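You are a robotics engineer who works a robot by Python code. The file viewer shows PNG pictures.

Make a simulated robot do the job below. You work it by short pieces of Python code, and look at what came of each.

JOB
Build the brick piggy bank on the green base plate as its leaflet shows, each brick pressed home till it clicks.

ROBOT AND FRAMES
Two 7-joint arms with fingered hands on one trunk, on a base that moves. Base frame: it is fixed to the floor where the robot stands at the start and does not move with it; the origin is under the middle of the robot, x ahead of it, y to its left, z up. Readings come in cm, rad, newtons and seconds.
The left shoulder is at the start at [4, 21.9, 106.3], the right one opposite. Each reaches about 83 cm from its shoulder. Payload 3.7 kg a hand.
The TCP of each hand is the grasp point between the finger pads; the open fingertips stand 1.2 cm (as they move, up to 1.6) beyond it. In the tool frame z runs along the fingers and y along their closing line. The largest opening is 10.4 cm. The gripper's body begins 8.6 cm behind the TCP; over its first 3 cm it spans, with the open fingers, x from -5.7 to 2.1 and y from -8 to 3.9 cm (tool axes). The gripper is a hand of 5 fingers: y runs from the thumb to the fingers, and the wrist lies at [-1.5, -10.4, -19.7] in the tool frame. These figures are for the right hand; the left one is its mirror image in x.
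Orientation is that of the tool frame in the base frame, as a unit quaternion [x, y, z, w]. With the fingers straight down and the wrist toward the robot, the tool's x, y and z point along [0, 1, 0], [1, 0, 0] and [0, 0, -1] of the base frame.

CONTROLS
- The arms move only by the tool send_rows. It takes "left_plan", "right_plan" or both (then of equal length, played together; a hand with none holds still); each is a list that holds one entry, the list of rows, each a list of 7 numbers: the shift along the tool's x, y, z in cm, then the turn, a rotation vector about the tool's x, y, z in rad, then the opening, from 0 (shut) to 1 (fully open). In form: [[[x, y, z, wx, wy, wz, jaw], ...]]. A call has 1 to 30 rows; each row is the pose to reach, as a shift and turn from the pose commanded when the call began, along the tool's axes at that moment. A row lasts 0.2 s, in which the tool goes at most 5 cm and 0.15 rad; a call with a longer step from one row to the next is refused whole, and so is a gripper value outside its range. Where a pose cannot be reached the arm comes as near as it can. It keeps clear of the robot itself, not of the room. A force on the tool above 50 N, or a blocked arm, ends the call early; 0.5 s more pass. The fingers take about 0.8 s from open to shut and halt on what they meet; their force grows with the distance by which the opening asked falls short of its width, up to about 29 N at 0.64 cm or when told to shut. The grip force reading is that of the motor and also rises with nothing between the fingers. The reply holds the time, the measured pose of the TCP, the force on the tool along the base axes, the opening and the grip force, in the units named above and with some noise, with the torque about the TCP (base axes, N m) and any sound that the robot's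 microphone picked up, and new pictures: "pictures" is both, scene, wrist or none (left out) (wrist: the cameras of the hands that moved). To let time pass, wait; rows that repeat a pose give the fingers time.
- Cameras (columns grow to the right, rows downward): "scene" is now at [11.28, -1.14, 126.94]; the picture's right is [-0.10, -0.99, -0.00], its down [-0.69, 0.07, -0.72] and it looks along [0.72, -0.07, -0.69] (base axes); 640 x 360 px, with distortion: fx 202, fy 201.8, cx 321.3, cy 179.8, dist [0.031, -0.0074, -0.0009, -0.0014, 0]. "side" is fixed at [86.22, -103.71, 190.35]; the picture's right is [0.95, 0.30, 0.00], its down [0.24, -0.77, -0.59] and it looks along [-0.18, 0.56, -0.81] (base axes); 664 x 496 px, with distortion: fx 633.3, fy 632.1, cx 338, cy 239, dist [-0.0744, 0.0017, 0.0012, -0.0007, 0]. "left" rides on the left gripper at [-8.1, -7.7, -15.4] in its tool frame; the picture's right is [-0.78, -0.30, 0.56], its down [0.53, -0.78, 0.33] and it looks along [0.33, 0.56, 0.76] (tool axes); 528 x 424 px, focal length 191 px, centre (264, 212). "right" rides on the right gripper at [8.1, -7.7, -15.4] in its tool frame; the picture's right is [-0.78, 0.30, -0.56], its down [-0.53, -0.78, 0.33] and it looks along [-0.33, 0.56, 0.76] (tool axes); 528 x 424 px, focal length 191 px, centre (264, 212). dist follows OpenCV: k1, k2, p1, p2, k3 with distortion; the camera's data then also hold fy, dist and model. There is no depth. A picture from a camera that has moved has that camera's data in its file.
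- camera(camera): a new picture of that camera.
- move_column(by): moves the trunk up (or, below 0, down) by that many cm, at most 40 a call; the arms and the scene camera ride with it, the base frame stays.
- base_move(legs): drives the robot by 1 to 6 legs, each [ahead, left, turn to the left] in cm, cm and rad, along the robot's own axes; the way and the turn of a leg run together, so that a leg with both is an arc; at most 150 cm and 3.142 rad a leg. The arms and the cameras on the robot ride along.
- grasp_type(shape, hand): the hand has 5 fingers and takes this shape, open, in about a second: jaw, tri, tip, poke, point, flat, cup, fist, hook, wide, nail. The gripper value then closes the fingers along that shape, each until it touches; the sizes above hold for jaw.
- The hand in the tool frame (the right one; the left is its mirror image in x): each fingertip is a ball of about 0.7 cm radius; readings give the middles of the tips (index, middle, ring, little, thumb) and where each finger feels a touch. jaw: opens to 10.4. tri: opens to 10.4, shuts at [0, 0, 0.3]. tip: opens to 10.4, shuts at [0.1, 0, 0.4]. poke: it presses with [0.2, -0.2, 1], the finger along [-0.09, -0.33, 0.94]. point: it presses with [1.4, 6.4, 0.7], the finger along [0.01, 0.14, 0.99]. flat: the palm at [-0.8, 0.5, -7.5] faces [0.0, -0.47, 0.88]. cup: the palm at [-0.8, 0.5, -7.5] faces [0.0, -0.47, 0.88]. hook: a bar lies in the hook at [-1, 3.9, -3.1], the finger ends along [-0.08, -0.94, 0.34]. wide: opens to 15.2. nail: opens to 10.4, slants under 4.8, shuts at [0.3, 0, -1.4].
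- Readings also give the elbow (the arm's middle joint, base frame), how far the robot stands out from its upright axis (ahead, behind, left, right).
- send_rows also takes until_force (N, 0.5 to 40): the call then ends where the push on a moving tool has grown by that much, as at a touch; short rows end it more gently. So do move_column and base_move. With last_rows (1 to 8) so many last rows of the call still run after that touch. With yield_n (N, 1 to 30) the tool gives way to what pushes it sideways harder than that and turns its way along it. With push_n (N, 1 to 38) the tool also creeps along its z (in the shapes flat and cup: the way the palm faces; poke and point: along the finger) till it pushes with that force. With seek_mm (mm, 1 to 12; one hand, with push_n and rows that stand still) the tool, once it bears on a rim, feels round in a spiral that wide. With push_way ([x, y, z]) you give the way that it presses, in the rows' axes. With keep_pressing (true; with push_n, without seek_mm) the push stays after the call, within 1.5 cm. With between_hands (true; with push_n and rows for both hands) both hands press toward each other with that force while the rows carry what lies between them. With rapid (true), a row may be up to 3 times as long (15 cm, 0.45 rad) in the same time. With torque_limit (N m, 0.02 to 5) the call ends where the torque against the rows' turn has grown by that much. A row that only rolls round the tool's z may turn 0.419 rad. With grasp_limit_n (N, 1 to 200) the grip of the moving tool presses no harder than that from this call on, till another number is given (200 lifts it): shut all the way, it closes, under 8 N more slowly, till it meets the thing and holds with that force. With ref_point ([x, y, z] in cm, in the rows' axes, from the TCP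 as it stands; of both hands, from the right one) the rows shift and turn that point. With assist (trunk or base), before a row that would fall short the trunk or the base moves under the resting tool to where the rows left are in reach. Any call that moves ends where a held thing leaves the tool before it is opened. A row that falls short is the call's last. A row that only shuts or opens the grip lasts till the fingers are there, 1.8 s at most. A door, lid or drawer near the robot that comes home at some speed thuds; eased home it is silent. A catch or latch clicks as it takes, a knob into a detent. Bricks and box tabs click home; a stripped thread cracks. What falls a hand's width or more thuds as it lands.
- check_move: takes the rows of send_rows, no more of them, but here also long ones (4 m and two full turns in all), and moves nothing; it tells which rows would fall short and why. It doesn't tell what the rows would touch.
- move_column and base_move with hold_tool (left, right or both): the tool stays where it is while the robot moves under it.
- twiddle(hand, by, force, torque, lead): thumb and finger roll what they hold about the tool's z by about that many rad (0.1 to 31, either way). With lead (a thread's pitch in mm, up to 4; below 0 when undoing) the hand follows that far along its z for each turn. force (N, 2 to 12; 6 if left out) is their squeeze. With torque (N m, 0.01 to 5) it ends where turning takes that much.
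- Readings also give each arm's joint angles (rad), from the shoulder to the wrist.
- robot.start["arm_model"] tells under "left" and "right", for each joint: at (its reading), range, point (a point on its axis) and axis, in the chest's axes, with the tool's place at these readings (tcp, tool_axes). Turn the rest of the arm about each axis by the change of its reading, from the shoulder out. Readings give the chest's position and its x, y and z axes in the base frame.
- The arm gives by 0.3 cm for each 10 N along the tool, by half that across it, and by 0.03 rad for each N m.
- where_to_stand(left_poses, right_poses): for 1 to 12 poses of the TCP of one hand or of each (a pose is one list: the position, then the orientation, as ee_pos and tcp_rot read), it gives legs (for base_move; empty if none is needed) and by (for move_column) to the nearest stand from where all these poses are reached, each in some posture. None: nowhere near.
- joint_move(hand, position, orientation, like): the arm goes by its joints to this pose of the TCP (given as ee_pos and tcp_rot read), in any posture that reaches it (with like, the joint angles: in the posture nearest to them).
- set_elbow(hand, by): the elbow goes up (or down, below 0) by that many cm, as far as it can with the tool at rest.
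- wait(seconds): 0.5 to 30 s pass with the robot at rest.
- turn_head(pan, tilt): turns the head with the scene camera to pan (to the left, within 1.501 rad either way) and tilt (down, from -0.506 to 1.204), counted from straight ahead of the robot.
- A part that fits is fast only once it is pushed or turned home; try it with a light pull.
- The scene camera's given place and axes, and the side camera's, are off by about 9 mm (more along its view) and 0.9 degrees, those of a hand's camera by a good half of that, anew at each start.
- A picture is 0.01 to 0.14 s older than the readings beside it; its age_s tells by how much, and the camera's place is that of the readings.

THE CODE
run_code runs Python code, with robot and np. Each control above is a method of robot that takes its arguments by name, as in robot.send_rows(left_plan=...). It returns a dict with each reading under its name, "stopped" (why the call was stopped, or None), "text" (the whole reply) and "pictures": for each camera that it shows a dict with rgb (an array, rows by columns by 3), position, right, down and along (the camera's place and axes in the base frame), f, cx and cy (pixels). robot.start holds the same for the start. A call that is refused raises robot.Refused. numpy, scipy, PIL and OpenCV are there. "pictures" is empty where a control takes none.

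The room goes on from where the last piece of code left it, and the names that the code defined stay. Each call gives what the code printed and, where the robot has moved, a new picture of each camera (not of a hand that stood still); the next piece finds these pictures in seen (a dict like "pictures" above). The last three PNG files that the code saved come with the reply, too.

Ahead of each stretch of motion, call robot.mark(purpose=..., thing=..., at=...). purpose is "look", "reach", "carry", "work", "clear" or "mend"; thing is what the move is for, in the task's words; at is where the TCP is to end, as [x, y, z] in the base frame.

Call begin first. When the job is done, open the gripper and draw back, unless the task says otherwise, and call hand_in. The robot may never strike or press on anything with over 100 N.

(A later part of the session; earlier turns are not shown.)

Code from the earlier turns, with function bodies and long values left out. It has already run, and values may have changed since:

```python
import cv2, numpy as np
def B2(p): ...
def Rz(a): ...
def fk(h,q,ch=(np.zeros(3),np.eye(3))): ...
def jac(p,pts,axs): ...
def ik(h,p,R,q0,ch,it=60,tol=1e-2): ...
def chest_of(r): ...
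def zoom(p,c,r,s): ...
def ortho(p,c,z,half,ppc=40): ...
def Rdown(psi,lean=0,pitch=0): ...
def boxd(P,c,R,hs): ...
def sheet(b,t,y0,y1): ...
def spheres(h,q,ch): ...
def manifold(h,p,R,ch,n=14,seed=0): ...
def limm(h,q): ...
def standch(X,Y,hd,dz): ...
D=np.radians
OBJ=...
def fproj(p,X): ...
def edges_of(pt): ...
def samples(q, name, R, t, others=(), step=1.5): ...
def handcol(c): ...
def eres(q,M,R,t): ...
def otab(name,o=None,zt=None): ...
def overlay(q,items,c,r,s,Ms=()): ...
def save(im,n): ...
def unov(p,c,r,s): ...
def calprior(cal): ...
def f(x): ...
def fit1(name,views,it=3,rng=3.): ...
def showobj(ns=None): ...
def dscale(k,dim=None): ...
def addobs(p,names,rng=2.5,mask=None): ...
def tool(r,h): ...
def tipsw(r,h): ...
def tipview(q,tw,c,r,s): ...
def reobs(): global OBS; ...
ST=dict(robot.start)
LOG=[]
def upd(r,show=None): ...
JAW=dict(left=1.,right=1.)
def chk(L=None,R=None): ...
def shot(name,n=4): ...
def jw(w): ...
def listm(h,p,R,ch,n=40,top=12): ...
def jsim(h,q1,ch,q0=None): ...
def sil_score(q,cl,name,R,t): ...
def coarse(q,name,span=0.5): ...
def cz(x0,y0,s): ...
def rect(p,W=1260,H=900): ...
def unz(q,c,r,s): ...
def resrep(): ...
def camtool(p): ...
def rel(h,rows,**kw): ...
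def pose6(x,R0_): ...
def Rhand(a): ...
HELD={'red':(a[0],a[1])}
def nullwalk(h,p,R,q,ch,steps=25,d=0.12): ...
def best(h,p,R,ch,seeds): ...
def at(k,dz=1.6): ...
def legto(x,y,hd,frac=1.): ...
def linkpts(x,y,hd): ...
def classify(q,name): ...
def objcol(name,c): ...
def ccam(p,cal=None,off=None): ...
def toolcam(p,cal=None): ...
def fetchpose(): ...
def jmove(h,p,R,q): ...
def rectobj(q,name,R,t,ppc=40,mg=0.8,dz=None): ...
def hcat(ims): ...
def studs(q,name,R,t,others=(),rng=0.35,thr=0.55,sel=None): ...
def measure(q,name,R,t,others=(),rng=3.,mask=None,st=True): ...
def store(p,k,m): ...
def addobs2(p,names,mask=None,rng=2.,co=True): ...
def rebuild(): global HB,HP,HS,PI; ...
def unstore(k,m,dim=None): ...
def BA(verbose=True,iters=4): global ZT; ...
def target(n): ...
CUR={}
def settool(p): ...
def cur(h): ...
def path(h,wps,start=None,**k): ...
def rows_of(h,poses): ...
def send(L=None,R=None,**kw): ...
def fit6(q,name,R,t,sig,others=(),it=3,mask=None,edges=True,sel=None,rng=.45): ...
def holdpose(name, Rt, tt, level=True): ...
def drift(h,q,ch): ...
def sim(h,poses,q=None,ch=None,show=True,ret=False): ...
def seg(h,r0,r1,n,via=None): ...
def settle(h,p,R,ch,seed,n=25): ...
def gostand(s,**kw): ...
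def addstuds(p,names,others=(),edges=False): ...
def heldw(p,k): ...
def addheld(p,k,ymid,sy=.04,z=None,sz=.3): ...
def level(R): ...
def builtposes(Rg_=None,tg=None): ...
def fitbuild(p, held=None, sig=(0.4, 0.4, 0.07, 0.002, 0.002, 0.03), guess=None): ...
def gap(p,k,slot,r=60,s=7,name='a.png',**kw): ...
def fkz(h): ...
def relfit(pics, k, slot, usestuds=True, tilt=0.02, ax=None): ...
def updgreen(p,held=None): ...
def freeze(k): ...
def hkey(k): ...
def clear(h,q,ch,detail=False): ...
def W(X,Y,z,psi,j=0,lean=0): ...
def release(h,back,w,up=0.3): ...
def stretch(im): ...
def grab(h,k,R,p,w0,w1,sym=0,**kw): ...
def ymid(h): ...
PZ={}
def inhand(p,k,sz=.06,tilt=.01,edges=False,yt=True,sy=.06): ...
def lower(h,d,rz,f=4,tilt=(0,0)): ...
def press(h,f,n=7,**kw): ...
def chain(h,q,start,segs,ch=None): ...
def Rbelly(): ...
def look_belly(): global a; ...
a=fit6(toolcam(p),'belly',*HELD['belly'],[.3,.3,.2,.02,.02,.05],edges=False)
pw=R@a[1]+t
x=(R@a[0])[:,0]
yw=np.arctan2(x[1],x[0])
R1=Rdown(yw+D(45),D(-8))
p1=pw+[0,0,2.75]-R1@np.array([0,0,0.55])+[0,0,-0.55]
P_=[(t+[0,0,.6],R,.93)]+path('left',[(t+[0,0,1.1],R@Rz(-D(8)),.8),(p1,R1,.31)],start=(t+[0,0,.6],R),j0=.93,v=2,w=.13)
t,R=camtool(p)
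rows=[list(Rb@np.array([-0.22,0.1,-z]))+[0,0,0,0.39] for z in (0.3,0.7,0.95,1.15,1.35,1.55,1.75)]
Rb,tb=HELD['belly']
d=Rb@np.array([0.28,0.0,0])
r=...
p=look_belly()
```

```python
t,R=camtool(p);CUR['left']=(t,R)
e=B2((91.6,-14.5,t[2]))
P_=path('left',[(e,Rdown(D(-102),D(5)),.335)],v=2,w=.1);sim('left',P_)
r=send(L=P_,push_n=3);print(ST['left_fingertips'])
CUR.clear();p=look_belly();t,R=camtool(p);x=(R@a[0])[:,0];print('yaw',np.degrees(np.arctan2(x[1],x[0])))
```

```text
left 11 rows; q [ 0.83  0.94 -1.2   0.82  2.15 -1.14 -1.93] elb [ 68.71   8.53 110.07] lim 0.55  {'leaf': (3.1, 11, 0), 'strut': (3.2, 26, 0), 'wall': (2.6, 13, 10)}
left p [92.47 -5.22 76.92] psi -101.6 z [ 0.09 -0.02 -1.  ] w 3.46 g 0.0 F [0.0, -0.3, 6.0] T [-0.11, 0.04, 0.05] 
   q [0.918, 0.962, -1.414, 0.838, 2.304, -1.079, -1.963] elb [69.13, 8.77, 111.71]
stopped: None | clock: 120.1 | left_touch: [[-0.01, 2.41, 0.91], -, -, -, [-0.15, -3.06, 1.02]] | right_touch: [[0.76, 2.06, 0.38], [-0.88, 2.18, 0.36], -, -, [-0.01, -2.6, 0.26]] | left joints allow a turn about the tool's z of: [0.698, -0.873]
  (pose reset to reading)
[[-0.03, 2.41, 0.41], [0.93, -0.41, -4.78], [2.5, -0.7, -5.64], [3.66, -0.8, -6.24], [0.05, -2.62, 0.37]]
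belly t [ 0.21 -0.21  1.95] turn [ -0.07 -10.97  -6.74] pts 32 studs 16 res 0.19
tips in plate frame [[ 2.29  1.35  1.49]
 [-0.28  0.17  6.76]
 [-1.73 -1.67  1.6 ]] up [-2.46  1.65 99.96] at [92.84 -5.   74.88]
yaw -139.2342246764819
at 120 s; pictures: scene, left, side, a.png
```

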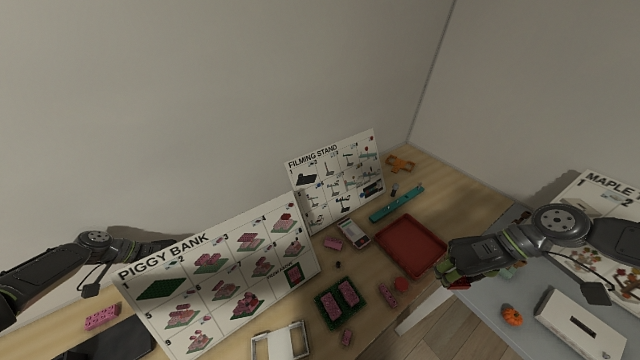

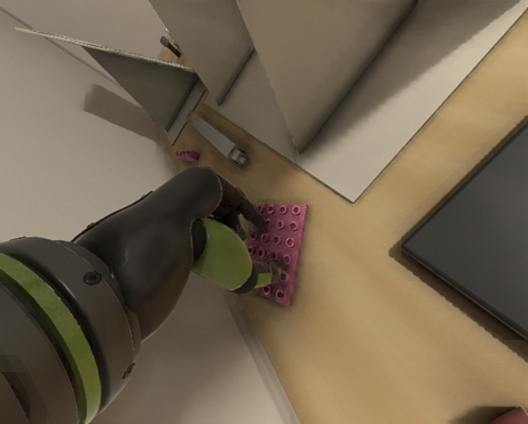

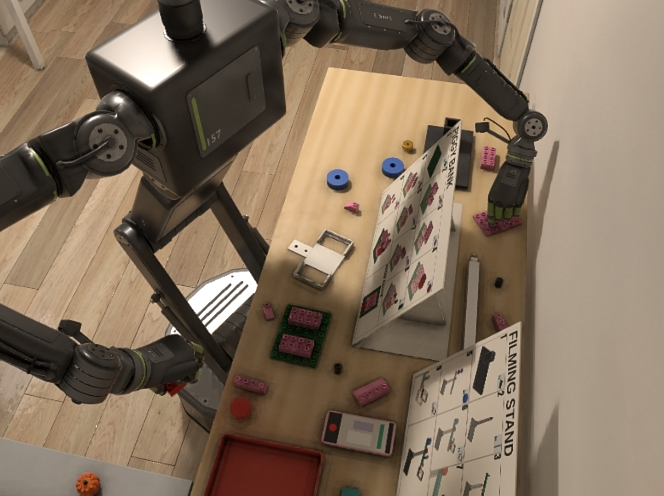

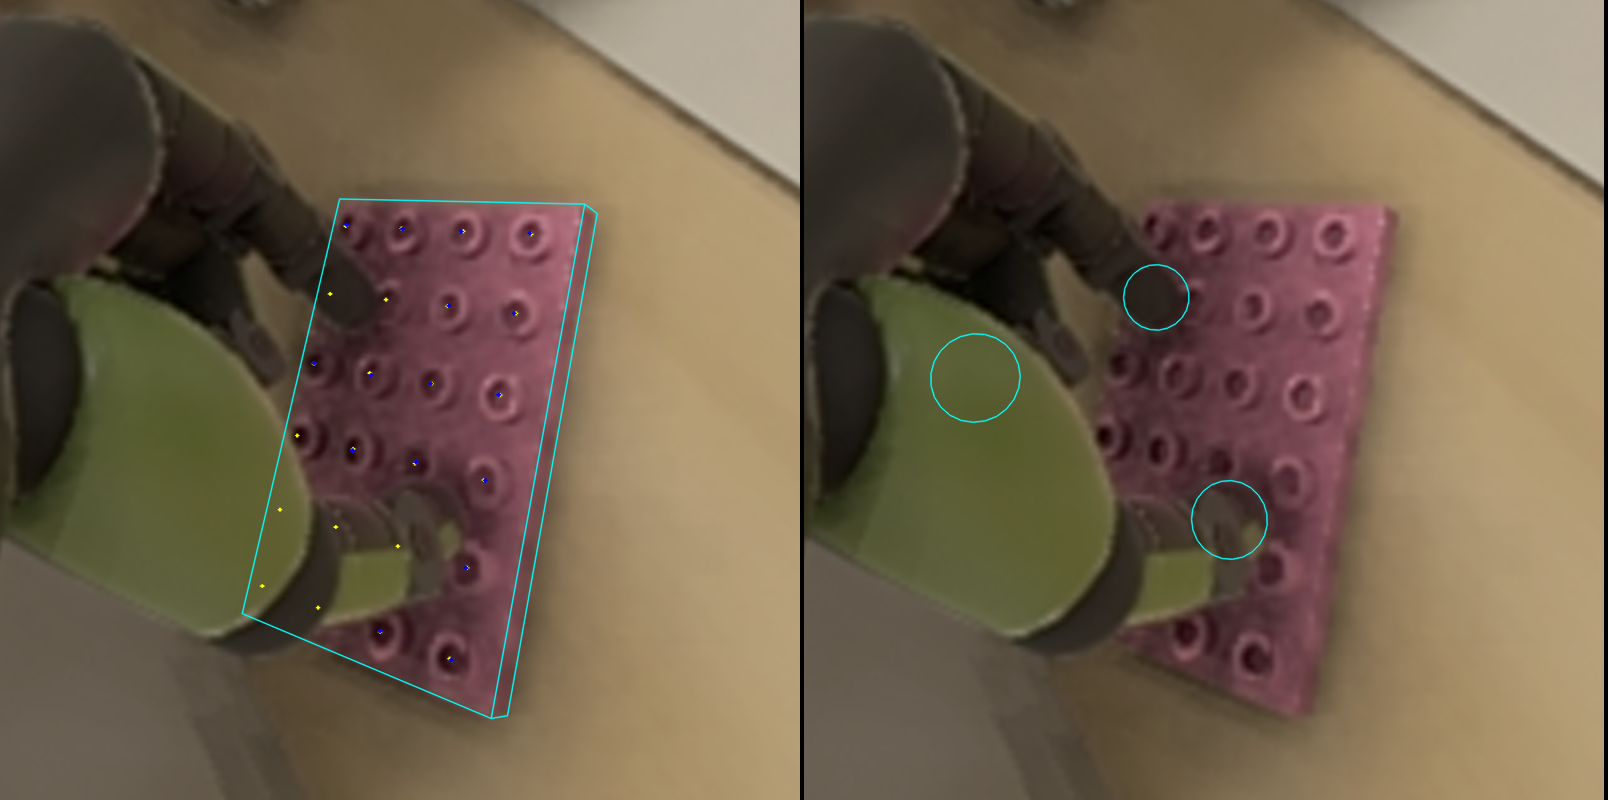

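```python
t,R=camtool(p);Rb,tb=HELD['belly'];x=(R@Rb)[:,0];yw=np.arctan2(x[1],x[0]);pw=R@tb+t
a=fit6(toolcam(p),'belly',R.T@Rz(yw),tb,[.3,.3,.2,.004,.004,.05],edges=False);pw=R@a[1]+t;x=(R@a[0])[:,0];yw=np.arctan2(x[1],x[0]);print(pw,np.degrees(yw));OBJ['belly']=[pw[0],pw[1],yw]
CUR['left']=(t,R);JAW['left']=.335
R1=Rdown(yw+D(90),D(-1));p1=np.r_[pw[:2],t[2]+1.0]
P_=[(t+[0,0,.7],R,.335)]+path('left',[(t+[0,0,1.2],R@Rz(D(-6)),.36),(p1,R1,.7)],start=(t+[0,0,.7],R),v=2,w=.13)
sim('left',P_)
robot.mark(purpose='mend',thing='pink 4x6 plate (grip across)',at=[float(pw[0]),float(pw[1]),76.2])
r=send(L=P_)
print(ST['left_fingertips'])
p=shot('left',10);t,R=camtool(p);HELD['belly']=(R.T@Rz(yw),R.T@(np.r_[pw[:2],75.1]-t));p=look_belly()
```

```text
belly t [ 0.18 -0.23  1.95] turn [-0.05  0.05  0.04] pts 32 studs 16 res 0.13
[92.81 -4.97 74.88] -139.2828625747792
left 10 rows; q [ 0.81  1.19 -1.4   1.31  1.98 -0.43 -0.79] elb [ 65.36  14.27 114.03] lim 0.59  {'leaf': (1.9, 26, 7), 'strut': (2.5, 26, 9), 'wall': (2.9, 13, 0)}
left p [92.95 -5.08 77.86] psi -49.7 z [-0.02 -0.01 -1.  ] w 7.33 g 0.1 F [0.2, -0.6, 0.1] T [0.03, 0.0, 0.0] 
   q [0.969, 1.18, -1.628, 1.292, 2.169, -0.38, -0.908] elb [66.31, 13.57, 115.75]
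stopped: None | clock: 122.6 | right_touch: [[0.82, 2.1, 0.38], [-0.91, 2.06, 0.45], -, -, [-0.07, -2.53, 0.33]] | left joints allow a turn about the tool's z of: [1.047, 0.0]
[[-0.06, 4.38, 0.48], [0.92, -0.35, -4.73], [2.5, -0.7, -5.64], [3.66, -0.8, -6.24], [0.01, -4.4, 0.27]]
belly t [ 0.01 -0.07  2.74] turn [-0.15  0.    0.92] pts 38 studs 19 res 0.07
tips in plate frame [[-0.01  4.46  2.25]
 [-1.06 -0.26  7.45]
 [-0.01 -4.32  2.49]] up [ -0.18   0.22 100.  ] at [92.88 -4.94 74.96]
at 123 s; pictures: scene, left, side, a.png
```

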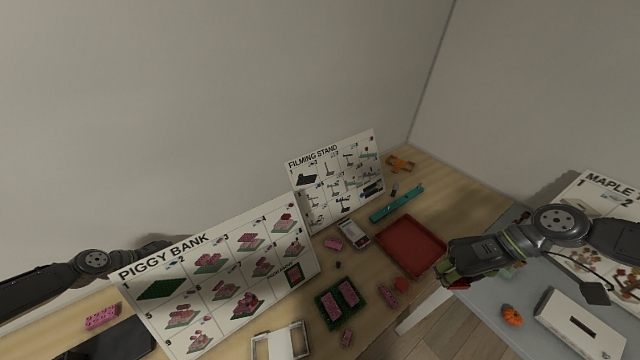

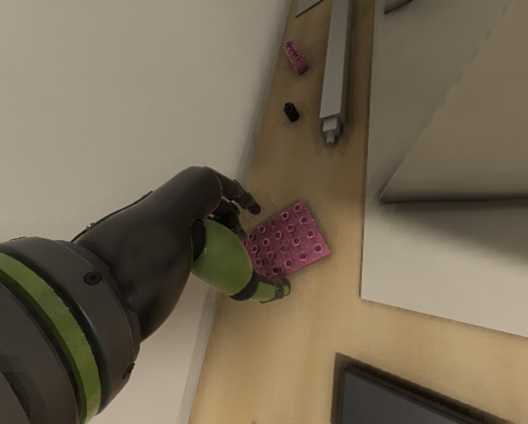

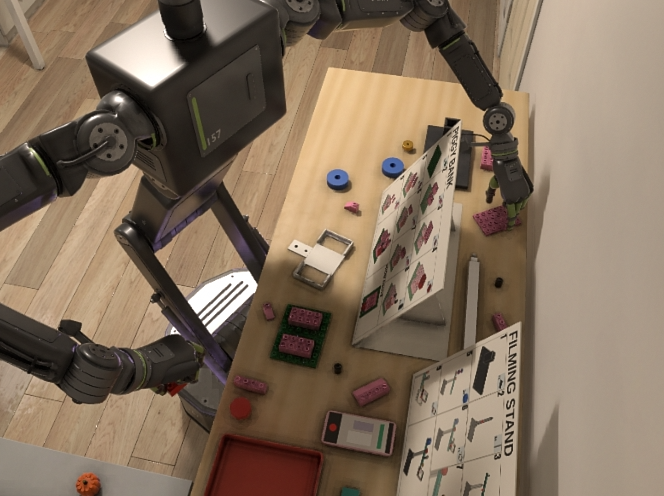

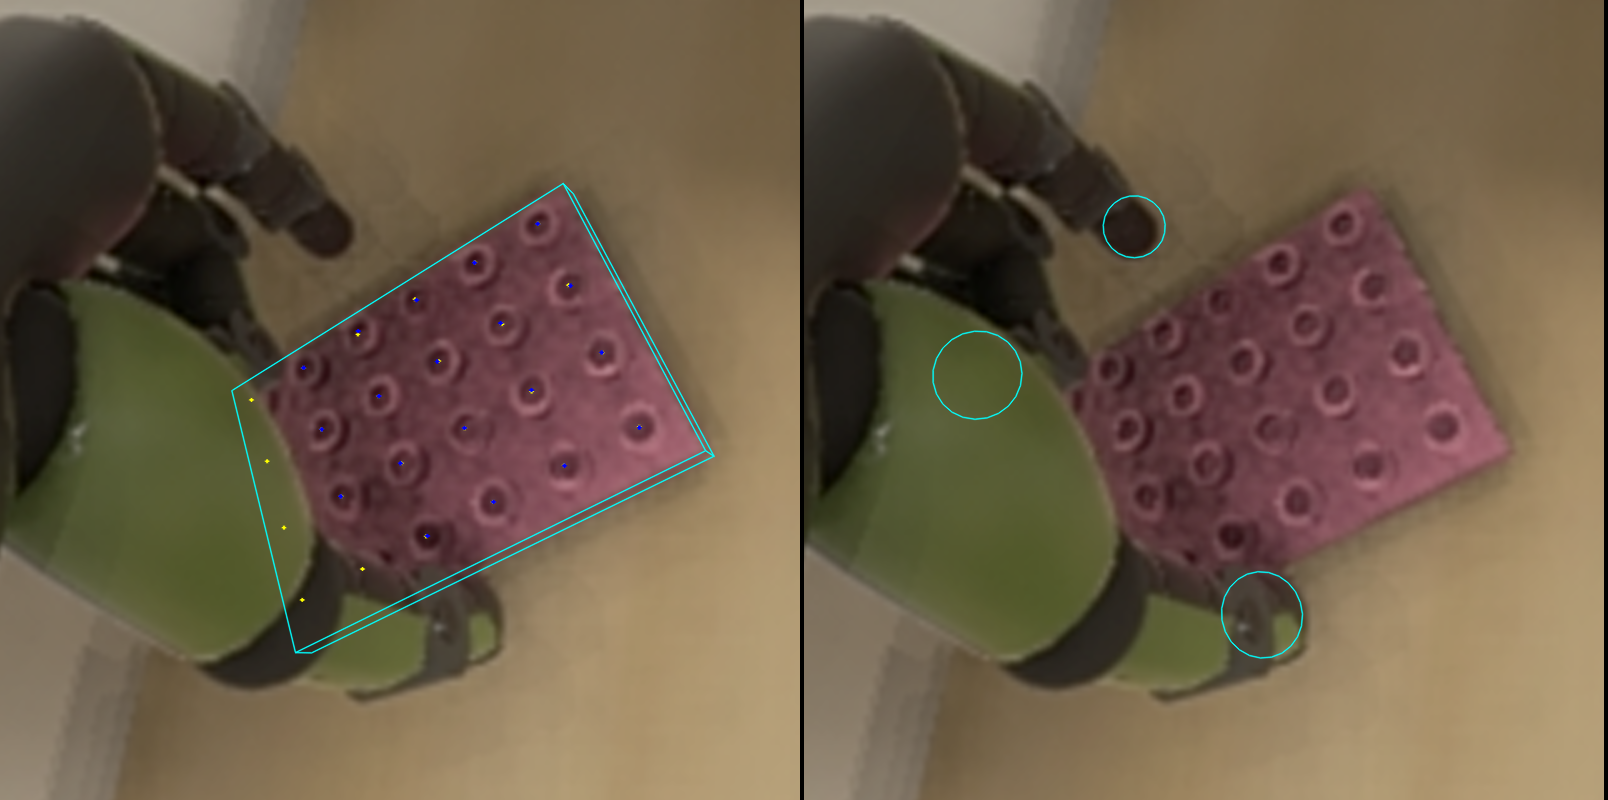

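```python
Rb,tb=HELD['belly']
r=rel('left',[list(Rb@np.array([0.0,-0.07,-z]))+[0,0,0,0.7] for z in(0.6,1.1,1.35,1.55,1.75,1.95,2.15,2.35)],until_force=4);CUR.clear();print(ST['left_fingertips'])
HELD['belly']=(Rb,tb-[0,-.07,1.65]);p=look_belly()
if r.get('left_touch'): print([ (np.array(x)-a[1])@a[0] for x in r['left_touch'] if x])
```

```text
left p [92.91 -4.93 76.05] psi -49.8 z [-0.01 -0.01 -1.  ] w 7.3 g 0.1 F [0.1, 0.4, 0.7] T [-0.04, -0.03, 0.03] 
   q [0.902, 1.148, -1.578, 1.243, 2.213, -0.377, -0.979] elb [66.24, 13.04, 114.33]
stopped: stopped in row 7 (left hand): the force on the tool changed by as much as was asked; the commanded pose now lies on the row's line, as far along as the tool got | clock: 124.6 | left_touch: [[-0.29, 4.84, 1.11], -, -, -, -] | right_touch: [[0.75, 2.09, 0.45], [-0.92, 2.14, 0.35], -, -, [-0.02, -2.57, 0.35]] | left joints allow a turn about the tool's z of: [1.047, 0.0] | stopped in row 7 (left hand): the force on the tool changed by as much as was asked; the commanded pose now lies on the row's line, as far along as the tool got
[[-0.06, 4.38, 0.48], [0.92, -0.35, -4.73], [2.5, -0.7, -5.64], [3.66, -0.8, -6.24], [0.01, -4.4, 0.27]]
belly t [0.01 0.04 1.12] turn [ 0.05  0.19 -0.28] pts 32 studs 16 res 0.08
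tips in plate frame [[ 0.04  4.34  0.63]
 [-1.04 -0.38  5.83]
 [ 0.   -4.44  0.86]] up [ -0.67   0.2  100.  ] at [93.01 -5.04 74.98]
[array([0.28, 4.8 , 0.01])]
at 125 s; pictures: scene, left, side, a.png
```

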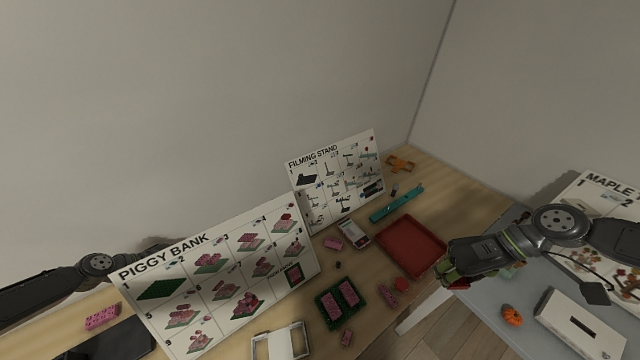

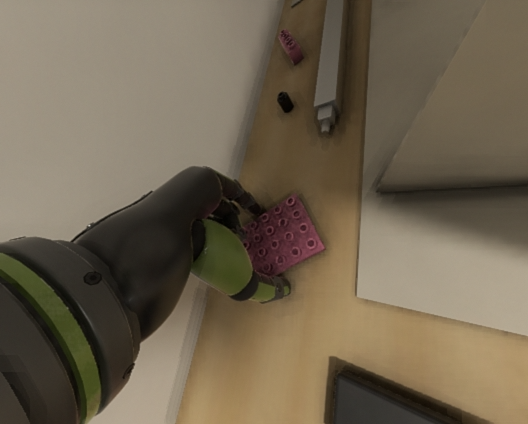

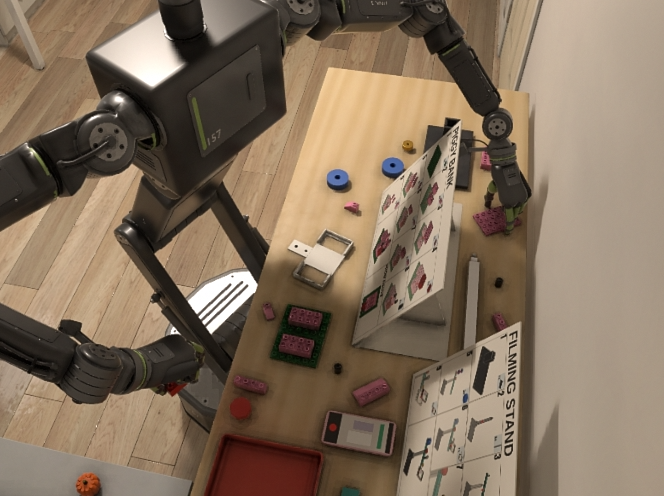

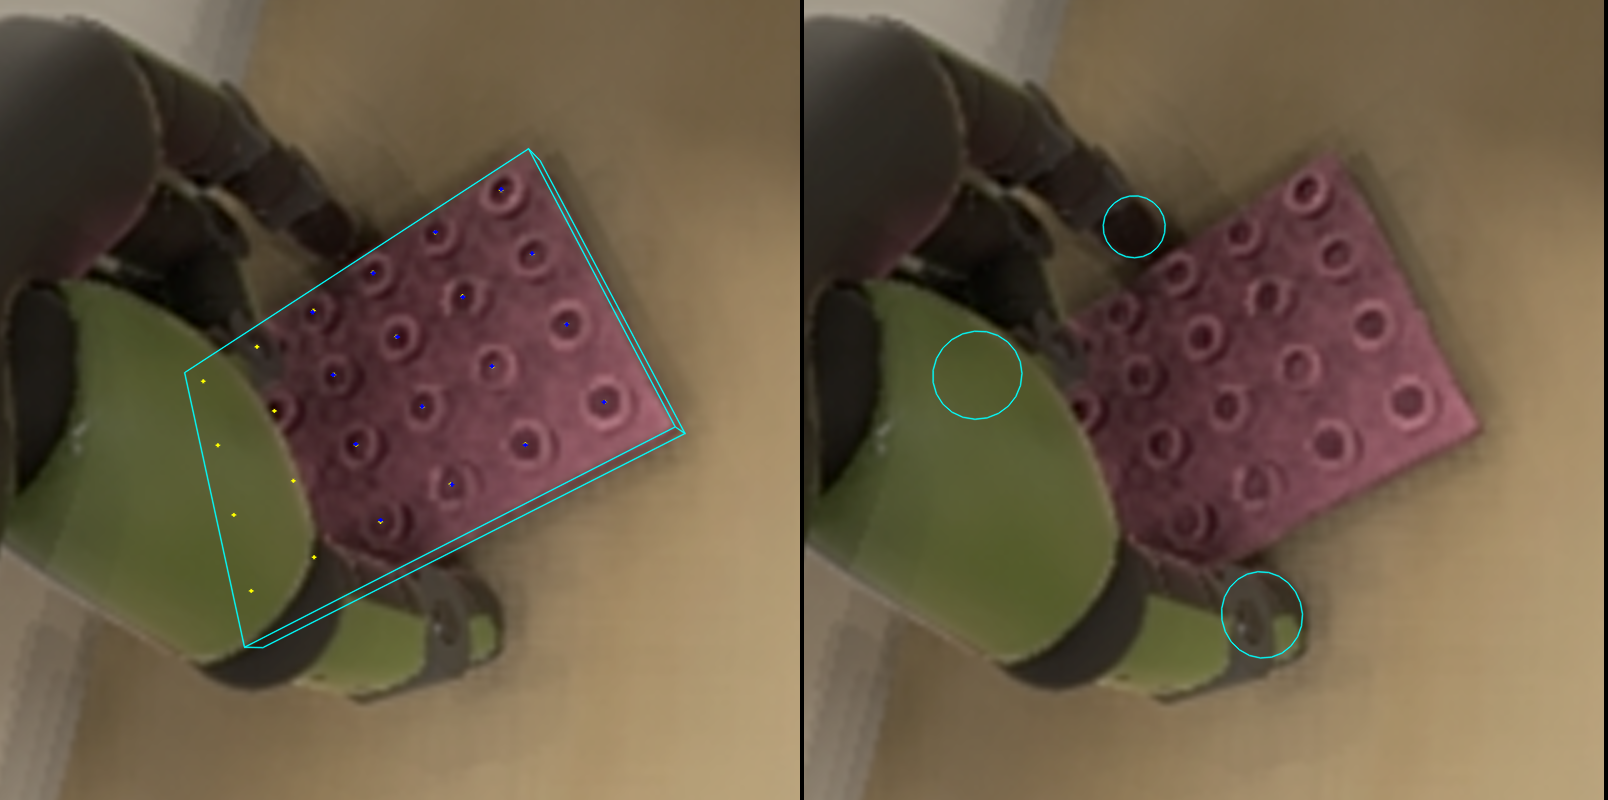

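```python
r=rel('left',[[0,0.03,0.17,-0.012,0,0,0.7],[0,0.03,0.17,-0.012,0,0,0]],grasp_limit_n=6);print(ST['left_fingertips'])
p=look_belly()
if r.get('left_touch'): print([ (np.array(x)-a[1])@a[0] for x in r['left_touch'] if x])
```

```text
left p [92.95 -4.9  76.07] psi -49.1 z [-0.01 -0.02 -1.  ] w 6.25 g 0.0 F [0.5, -0.9, 4.2] T [0.04, 0.05, -0.01] 
   q [0.897, 1.152, -1.576, 1.246, 2.215, -0.361, -0.976] elb [66.3, 13.36, 114.04]
stopped: None | clock: 125.5 | left_touch: [[-0.28, 4.09, 1.18], -, -, -, [-0.32, -4.51, 1.11]] | right_touch: [[0.8, 2.12, 0.45], [-0.98, 2.03, 0.32], -, -, [0.02, -2.63, 0.37]] | left joints allow a turn about the tool's z of: [1.047, 0.0]
[[-0.01, 3.64, 0.42], [0.92, -0.35, -4.73], [2.5, -0.7, -5.64], [3.66, -0.8, -6.24], [-0.02, -4.11, 0.3]]
belly t [-0.02 -0.13  1.2 ] turn [ 0.63 -0.36  0.25] pts 32 studs 16 res 0.09
tips in plate frame [[-0.06  3.76  0.81]
 [-1.04 -0.28  5.91]
 [ 0.02 -3.99  0.86]] up [ -0.19  -0.26 100.  ] at [92.88 -4.8  75.05]
[array([0.22, 4.22, 0.06]), array([ 0.34, -4.38,  0.05])]
at 126 s; pictures: scene, left, side, a.png
```

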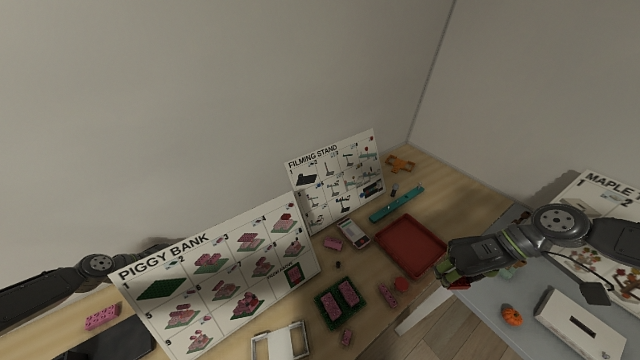

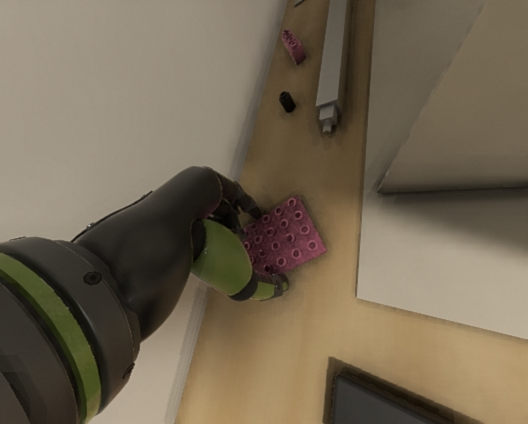

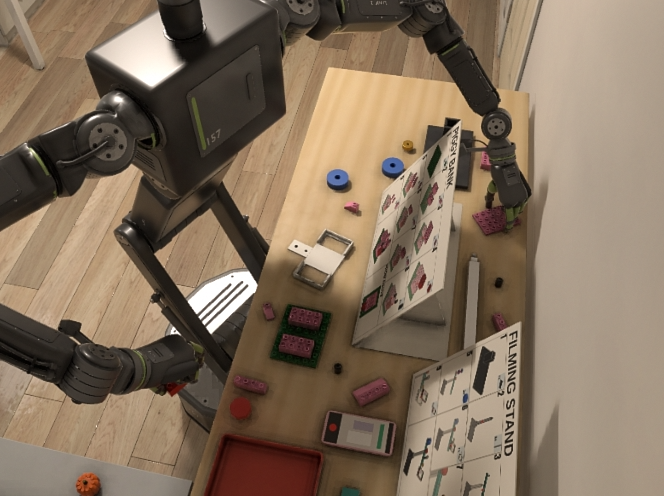

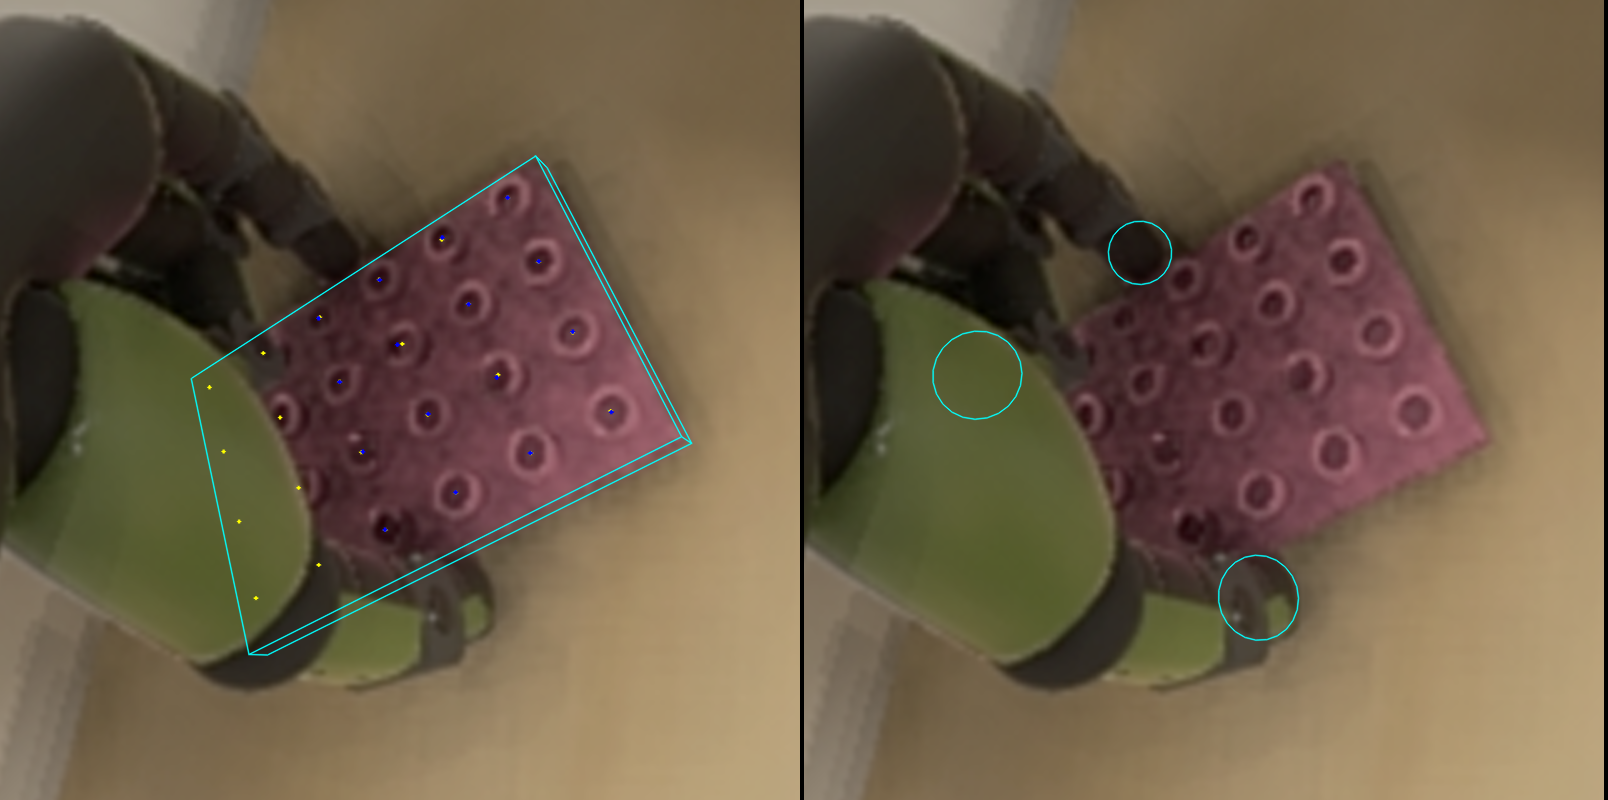

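```python
r=rel('left',[[0,0,0.25,0,0.02,0,0]]*4,grasp_limit_n=7);print(ST['left_fingertips'])
p=look_belly()
if r.get('left_touch'): print([ (np.array(x)-a[1])@a[0] for x in r['left_touch'] if x])
```

```text
left p [93.16 -4.81 76.06] psi -49.3 z [ 0.01 -0.01 -1.  ] w 5.76 g 5.0 F [-0.7, 0.0, 11.0] T [0.21, 0.24, 0.05] 
   q [0.908, 1.152, -1.593, 1.255, 2.19, -0.34, -0.958] elb [66.35, 13.39, 114.68]
stopped: None | clock: 126.6 | left_mean force: [-0.8, 0.82, 10.59] | left_touch: [[-0.13, 3.07, 0.65], -, -, -, [-0.31, -4.06, 0.95]] | right_mean force: [-0.21, 0.16, 0.01] | right_touch: [[0.83, 2.06, 0.44], [-0.94, 2.08, 0.35], -, -, [0.05, -2.68, 0.32]] | left joints allow a turn about the tool's z of: [1.047, 0.0]
[[0.02, 3.4, 0.39], [0.86, -0.39, -5.46], [2.51, -0.69, -6.09], [3.57, -0.82, -6.77], [-0.02, -3.98, 0.31]]
belly t [-0.09 -0.24  1.2 ] turn [-0.33 -1.47  0.38] pts 34 studs 17 res 0.09
tips in plate frame [[-0.16  3.64  0.82]
 [-0.9  -0.18  6.66]
 [-0.01 -3.74  0.88]] up [ -0.05   0.86 100.  ] at [92.75 -4.91 74.94]
[array([-0.01,  3.31,  0.56]), array([ 0.28, -3.82,  0.24])]
at 127 s; pictures: scene, left, side, a.png
```

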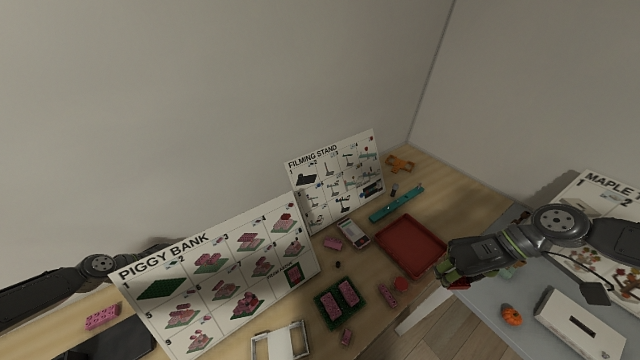

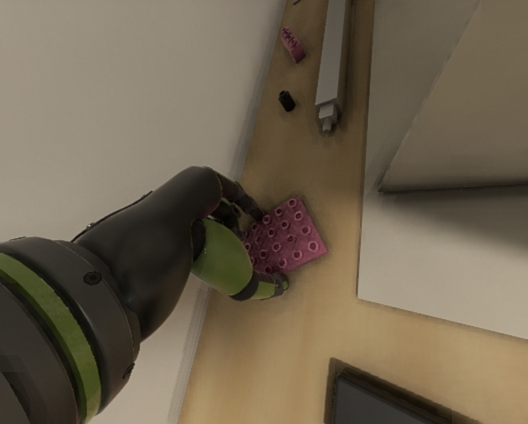

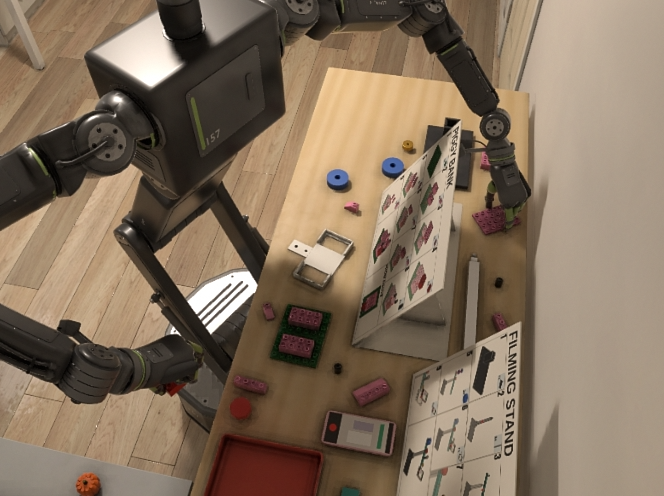

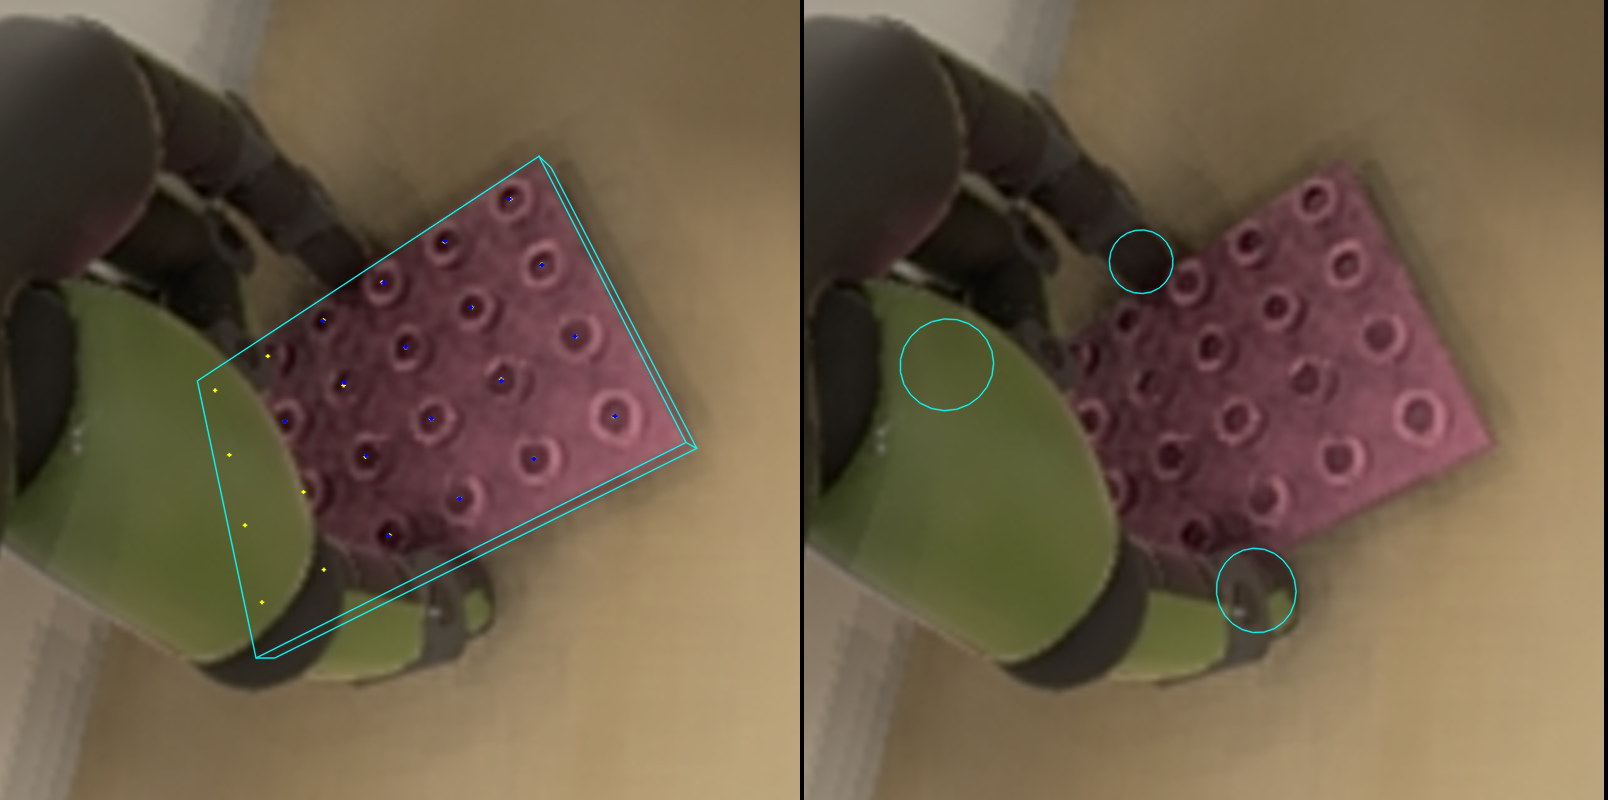

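```python
print(HELD['red'][1],HELD['red'][0],PZ)
pr=shot('right',12)
b=fit6(toolcam(pr),'red',*HELD['red'],[.3,.3,.4,.03,.03,.05],edges=True)
save(hcat([overlay(toolcam(pr),[('red',)+tuple(HELD['red'])],(0,0,1),55,7),overlay(toolcam(pr),[('red',b[0],b[1])],(0,0,1),55,7,[b[2]])]),'a.png')
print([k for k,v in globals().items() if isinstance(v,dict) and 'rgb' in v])
for r_ in LOG:
    if r_.get('right_touch'): print(r_['clock'],r_['right_grip_force'],[r_['right_touch'][i] for i in(0,1,4)],r_['right_ft_force']) if r_['clock']<56 else None
```

```text
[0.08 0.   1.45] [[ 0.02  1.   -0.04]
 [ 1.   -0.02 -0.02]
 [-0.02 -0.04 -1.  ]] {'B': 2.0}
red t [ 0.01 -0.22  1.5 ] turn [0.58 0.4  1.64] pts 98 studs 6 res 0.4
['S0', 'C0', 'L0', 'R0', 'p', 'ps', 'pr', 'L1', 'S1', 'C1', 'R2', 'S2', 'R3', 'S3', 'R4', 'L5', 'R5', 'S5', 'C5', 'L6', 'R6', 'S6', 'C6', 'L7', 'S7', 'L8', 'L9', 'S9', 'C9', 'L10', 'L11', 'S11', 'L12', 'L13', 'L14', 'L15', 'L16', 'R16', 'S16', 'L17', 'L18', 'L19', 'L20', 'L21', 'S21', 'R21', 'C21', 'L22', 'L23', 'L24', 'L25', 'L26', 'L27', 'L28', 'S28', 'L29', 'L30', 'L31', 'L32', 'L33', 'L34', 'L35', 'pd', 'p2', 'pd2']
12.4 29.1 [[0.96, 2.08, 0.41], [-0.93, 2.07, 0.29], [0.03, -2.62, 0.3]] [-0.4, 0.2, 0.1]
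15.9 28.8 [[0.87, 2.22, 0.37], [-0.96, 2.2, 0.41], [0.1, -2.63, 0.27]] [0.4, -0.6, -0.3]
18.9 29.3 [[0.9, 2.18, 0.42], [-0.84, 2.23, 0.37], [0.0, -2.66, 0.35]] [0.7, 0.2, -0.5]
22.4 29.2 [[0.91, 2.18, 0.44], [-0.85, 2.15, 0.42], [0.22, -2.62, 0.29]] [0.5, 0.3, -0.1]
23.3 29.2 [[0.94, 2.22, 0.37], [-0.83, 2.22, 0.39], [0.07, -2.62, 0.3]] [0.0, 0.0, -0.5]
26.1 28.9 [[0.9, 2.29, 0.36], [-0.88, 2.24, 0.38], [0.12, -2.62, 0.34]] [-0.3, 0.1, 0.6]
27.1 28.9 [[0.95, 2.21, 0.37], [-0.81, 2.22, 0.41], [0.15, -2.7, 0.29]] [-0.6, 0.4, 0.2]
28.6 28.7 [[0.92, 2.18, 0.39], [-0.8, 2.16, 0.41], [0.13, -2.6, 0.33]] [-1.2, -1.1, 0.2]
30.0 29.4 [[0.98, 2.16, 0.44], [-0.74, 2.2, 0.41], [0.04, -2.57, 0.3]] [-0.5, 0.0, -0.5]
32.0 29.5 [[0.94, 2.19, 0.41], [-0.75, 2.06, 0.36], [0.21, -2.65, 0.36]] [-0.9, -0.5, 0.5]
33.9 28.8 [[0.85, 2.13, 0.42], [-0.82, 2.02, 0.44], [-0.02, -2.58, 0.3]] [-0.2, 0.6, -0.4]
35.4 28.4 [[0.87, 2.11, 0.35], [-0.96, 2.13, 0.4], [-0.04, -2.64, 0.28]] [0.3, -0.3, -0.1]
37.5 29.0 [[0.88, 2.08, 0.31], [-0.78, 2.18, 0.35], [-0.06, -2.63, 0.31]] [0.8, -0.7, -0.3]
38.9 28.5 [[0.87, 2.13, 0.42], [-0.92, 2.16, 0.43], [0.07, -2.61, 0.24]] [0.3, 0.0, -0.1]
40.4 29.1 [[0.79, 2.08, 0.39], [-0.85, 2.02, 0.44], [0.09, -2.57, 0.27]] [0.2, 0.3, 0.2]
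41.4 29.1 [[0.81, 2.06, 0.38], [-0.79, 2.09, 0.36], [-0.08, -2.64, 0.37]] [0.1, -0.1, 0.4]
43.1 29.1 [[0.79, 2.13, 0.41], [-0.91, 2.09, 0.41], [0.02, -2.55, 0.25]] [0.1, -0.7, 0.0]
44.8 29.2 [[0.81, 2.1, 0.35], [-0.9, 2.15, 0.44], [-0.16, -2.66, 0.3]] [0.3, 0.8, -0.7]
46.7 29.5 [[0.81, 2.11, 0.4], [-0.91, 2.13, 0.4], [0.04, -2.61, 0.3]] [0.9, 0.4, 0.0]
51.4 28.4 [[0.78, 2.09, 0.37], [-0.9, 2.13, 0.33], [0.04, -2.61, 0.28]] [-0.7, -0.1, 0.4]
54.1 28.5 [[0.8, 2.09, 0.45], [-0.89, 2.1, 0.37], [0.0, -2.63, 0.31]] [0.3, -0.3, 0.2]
at 127 s; pictures: a.png
```

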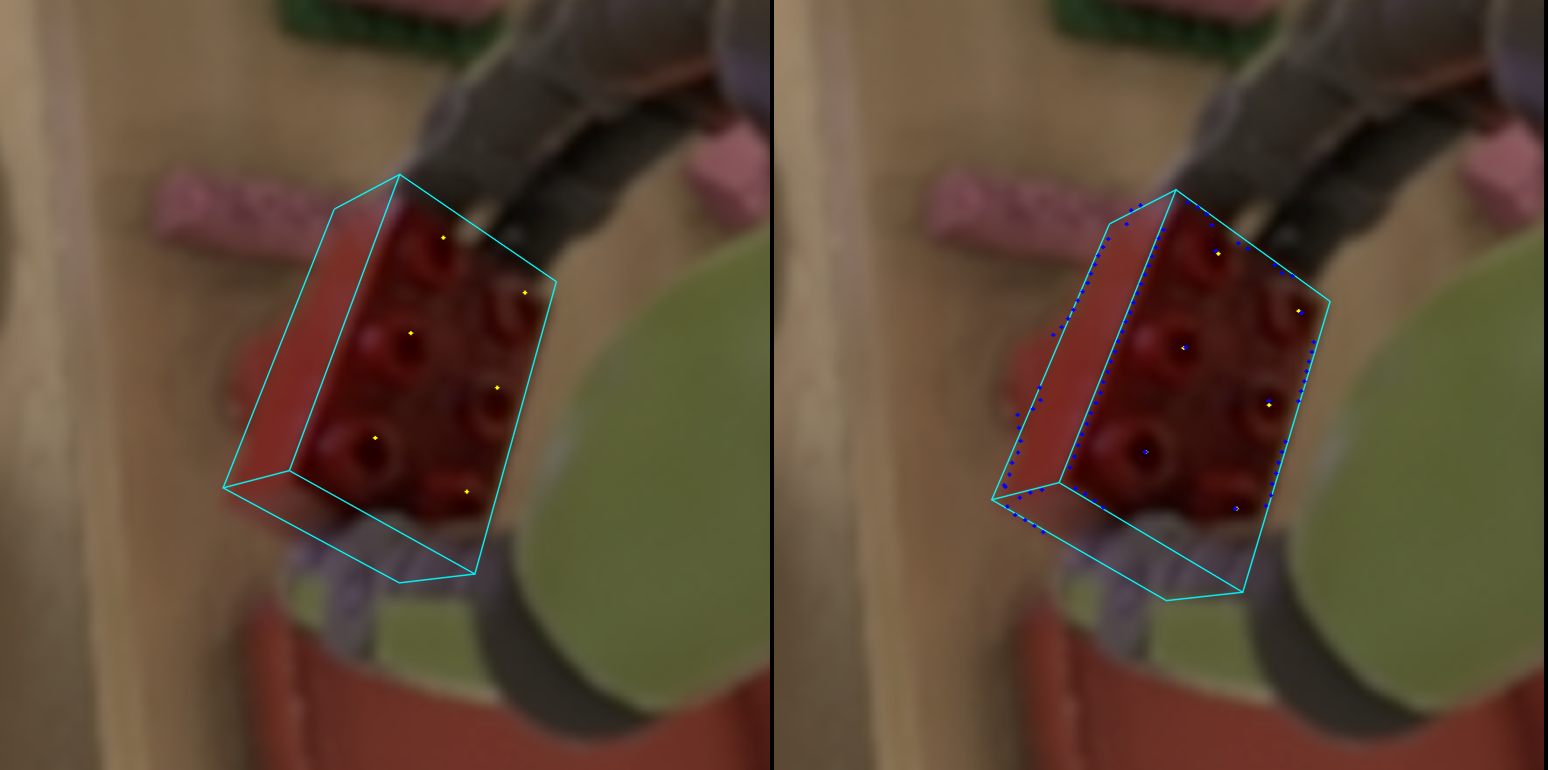

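```python
ims=[]
for n in['R5','R6','R16','R21','pr']:
    q_=globals()[n];q_.setdefault('name','right')
    c=fit6(toolcam(q_),'red',b[0],b[1],[.3,.3,.5,.01,.01,.05],edges=True)
    ims.append(overlay(toolcam(q_),[('red',b[0],b[1])],(0,0,1),45,4))
save(hcat(ims),'a.png')
```

```text
red t [-0.01 -0.07  1.67] turn [ 0.07 -0.4  -1.05] pts 97 studs 5 res 0.4
red t [ 0.02 -0.08  1.66] turn [ 0.29 -0.53 -0.04] pts 104 studs 6 res 0.33
red t [-0.01 -0.15  1.58] turn [ 0.09 -0.14  0.64] pts 102 studs 6 res 0.33
red t [-0.   -0.2   1.53] turn [ 0.05 -0.19 -0.18] pts 106 studs 6 res 0.41
red t [ 0.01 -0.22  1.51] turn [0.08 0.03 0.05] pts 98 studs 6 res 0.4
at 127 s; pictures: a.png
```

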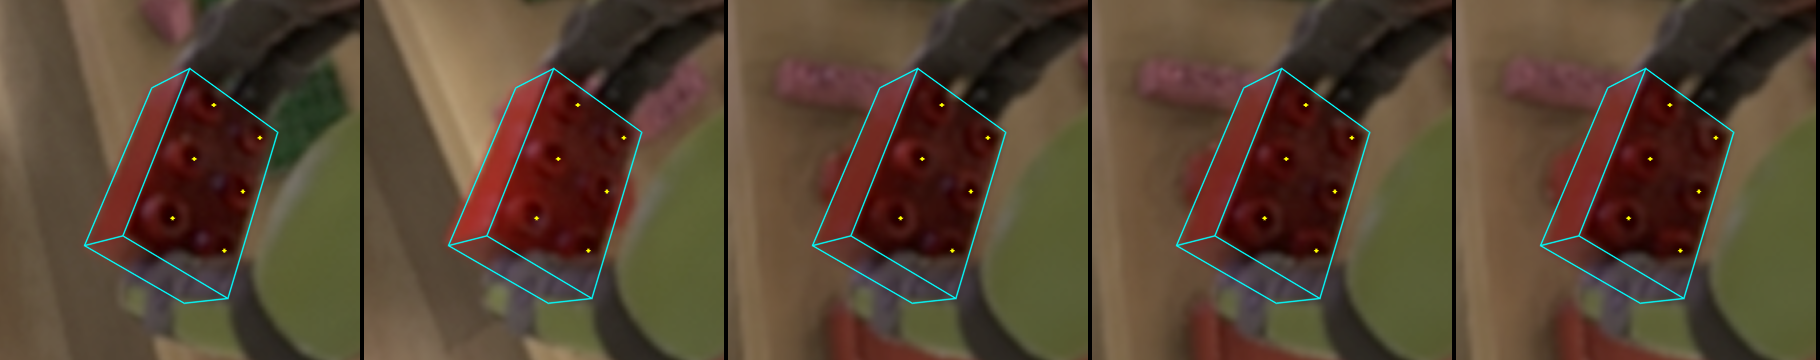

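```python
ch=chest_of(ST);q0=np.array(ST['left_joint angles']);st0=tool(ST,'left')
Rt,tt=target('belly');pt=tt+[0,0,1.45]
q1,s1=chain('left',q0,st0,[[W(91.9,-14.2,76.4,-67.7)]],ch)
for psi in(-176.3,-194.7):
    Rp=Rdown(D(psi))
    segs=[[W(91.9,-14.2,80,-76),W(91,-16,92,-90),W(88,-22,106.5,-103),W(74,-38,109.5,-115),W(61,-48,97,-150)],[(pt+[0,0,7],Rdown(D(psi+5)),0),(pt+[0,0,1.2],Rp,0)]]
    q,s=chain('left',q1,s1,segs,ch)
    q=sim('left',[(pt,Rp,0)]*25,q=q,ch=ch)
```

```text
left 4 rows; q [ 0.8   1.08 -1.34  1.07  2.24 -0.69 -1.36] elb [ 66.52  11.98 112.02] lim 0.62  {'leaf': (3.0, 26, 0), 'strut': (2.8, 26, 0), 'wall': (3.2, 18, 0)}
left 20 rows; q [ 1.26  0.42 -1.39  1.75  1.84 -1.3  -1.01] elb [ 75.84  -8.43 114.57] lim 0.51  {'leaf': (2.8, 26, 2), 'strut': (5.1, 31, 0), 'wall': (2.8, 14, 5)}
left 7 rows; q [ 1.03  0.02 -1.61  1.24  1.73 -1.32 -1.59] elb [ 70.24 -19.7  106.98] lim 0.43  {'leaf': (5.9, 5, 3), 'self': (7.3, 3, 6), 'strut': (7.9, 14, 6)}
left 25 rows; q [ 0.99  0.01 -1.58  1.2   1.68 -1.34 -1.61] elb [ 69.48 -19.71 105.89] lim 0.42  {'leaf': (5.6, 14, 0), 'strut': (7.5, 14, 0), 'self': (6.8, 3, 24)}
left 20 rows; q [ 1.26  0.42 -1.39  1.75  1.84 -1.3  -1.01] elb [ 75.84  -8.43 114.57] lim 0.51  {'leaf': (2.8, 26, 2), 'strut': (5.1, 31, 0), 'wall': (2.8, 14, 5)}
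left 8 rows; q [ 1.07 -0.1  -1.66  1.09  1.77 -1.48 -1.88] elb [ 69.12 -23.29 108.14] lim 0.31  {'leaf': (6.9, 5, 3), 'self': (6.0, 3, 7)}
left 25 rows; q [ 1.04 -0.11 -1.65  1.06  1.74 -1.48 -1.9 ] elb [ 68.53 -23.4  107.36] lim 0.3  {'leaf': (7.4, 26, 0), 'self': (5.6, 3, 13)}
at 127 s; pictures: none, as the robot has not moved
```

```python
r=rel('left',[[0,0,-z,0,0,0,0] for z in (0.3,0.7,1.1,1.3,1.3,1.3,1.3)],grasp_limit_n=5);print(ST['left_fingertips'])
p=look_belly()
if r.get('left_touch'): print([ (np.array(x)-a[1])@a[0] for x in r['left_touch'] if x])
```

```text
left p [92.89 -4.88 76.99] psi -49.4 z [ 0.01 -0.01 -1.  ] w 3.79 g 3.4 F [0.3, -1.4, 0.1] T [0.01, 0.0, -0.03] 
   q [0.934, 1.176, -1.613, 1.297, 2.154, -0.339, -0.911] elb [66.28, 13.79, 115.03]
stopped: None | clock: 128.5 | left_mean force: [-0.22, 0.03, 0.67] | left_touch: [[0.11, 2.32, 1.05], -, -, -, [0.09, -2.74, 0.94]] | right_mean force: [-0.03, 0.12, -0.2] | right_touch: [[0.8, 2.08, 0.38], [-0.88, 2.14, 0.43], -, -, [-0.01, -2.56, 0.27]] | left joints allow a turn about the tool's z of: [1.222, 0.0]
[[0.04, 2.41, 0.42], [0.93, -0.27, -5.44], [2.46, -0.54, -6.14], [3.61, -0.64, -6.72], [0.07, -2.67, 0.19]]
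belly t [ 0.07 -0.24  1.85] turn [ 0.58 -0.14 -1.15] pts 32 studs 16 res 0.11
tips in plate frame [[ 0.06  2.63  1.46]
 [-0.78 -0.12  7.29]
 [ 0.01 -2.45  1.63]] up [  0.84   0.4  100.  ] at [92.7  -4.63 75.19]
[array([-0.02,  2.55,  0.83]), array([-0.02, -2.51,  0.88])]
at 128 s; pictures: scene, left, side, a.png
```

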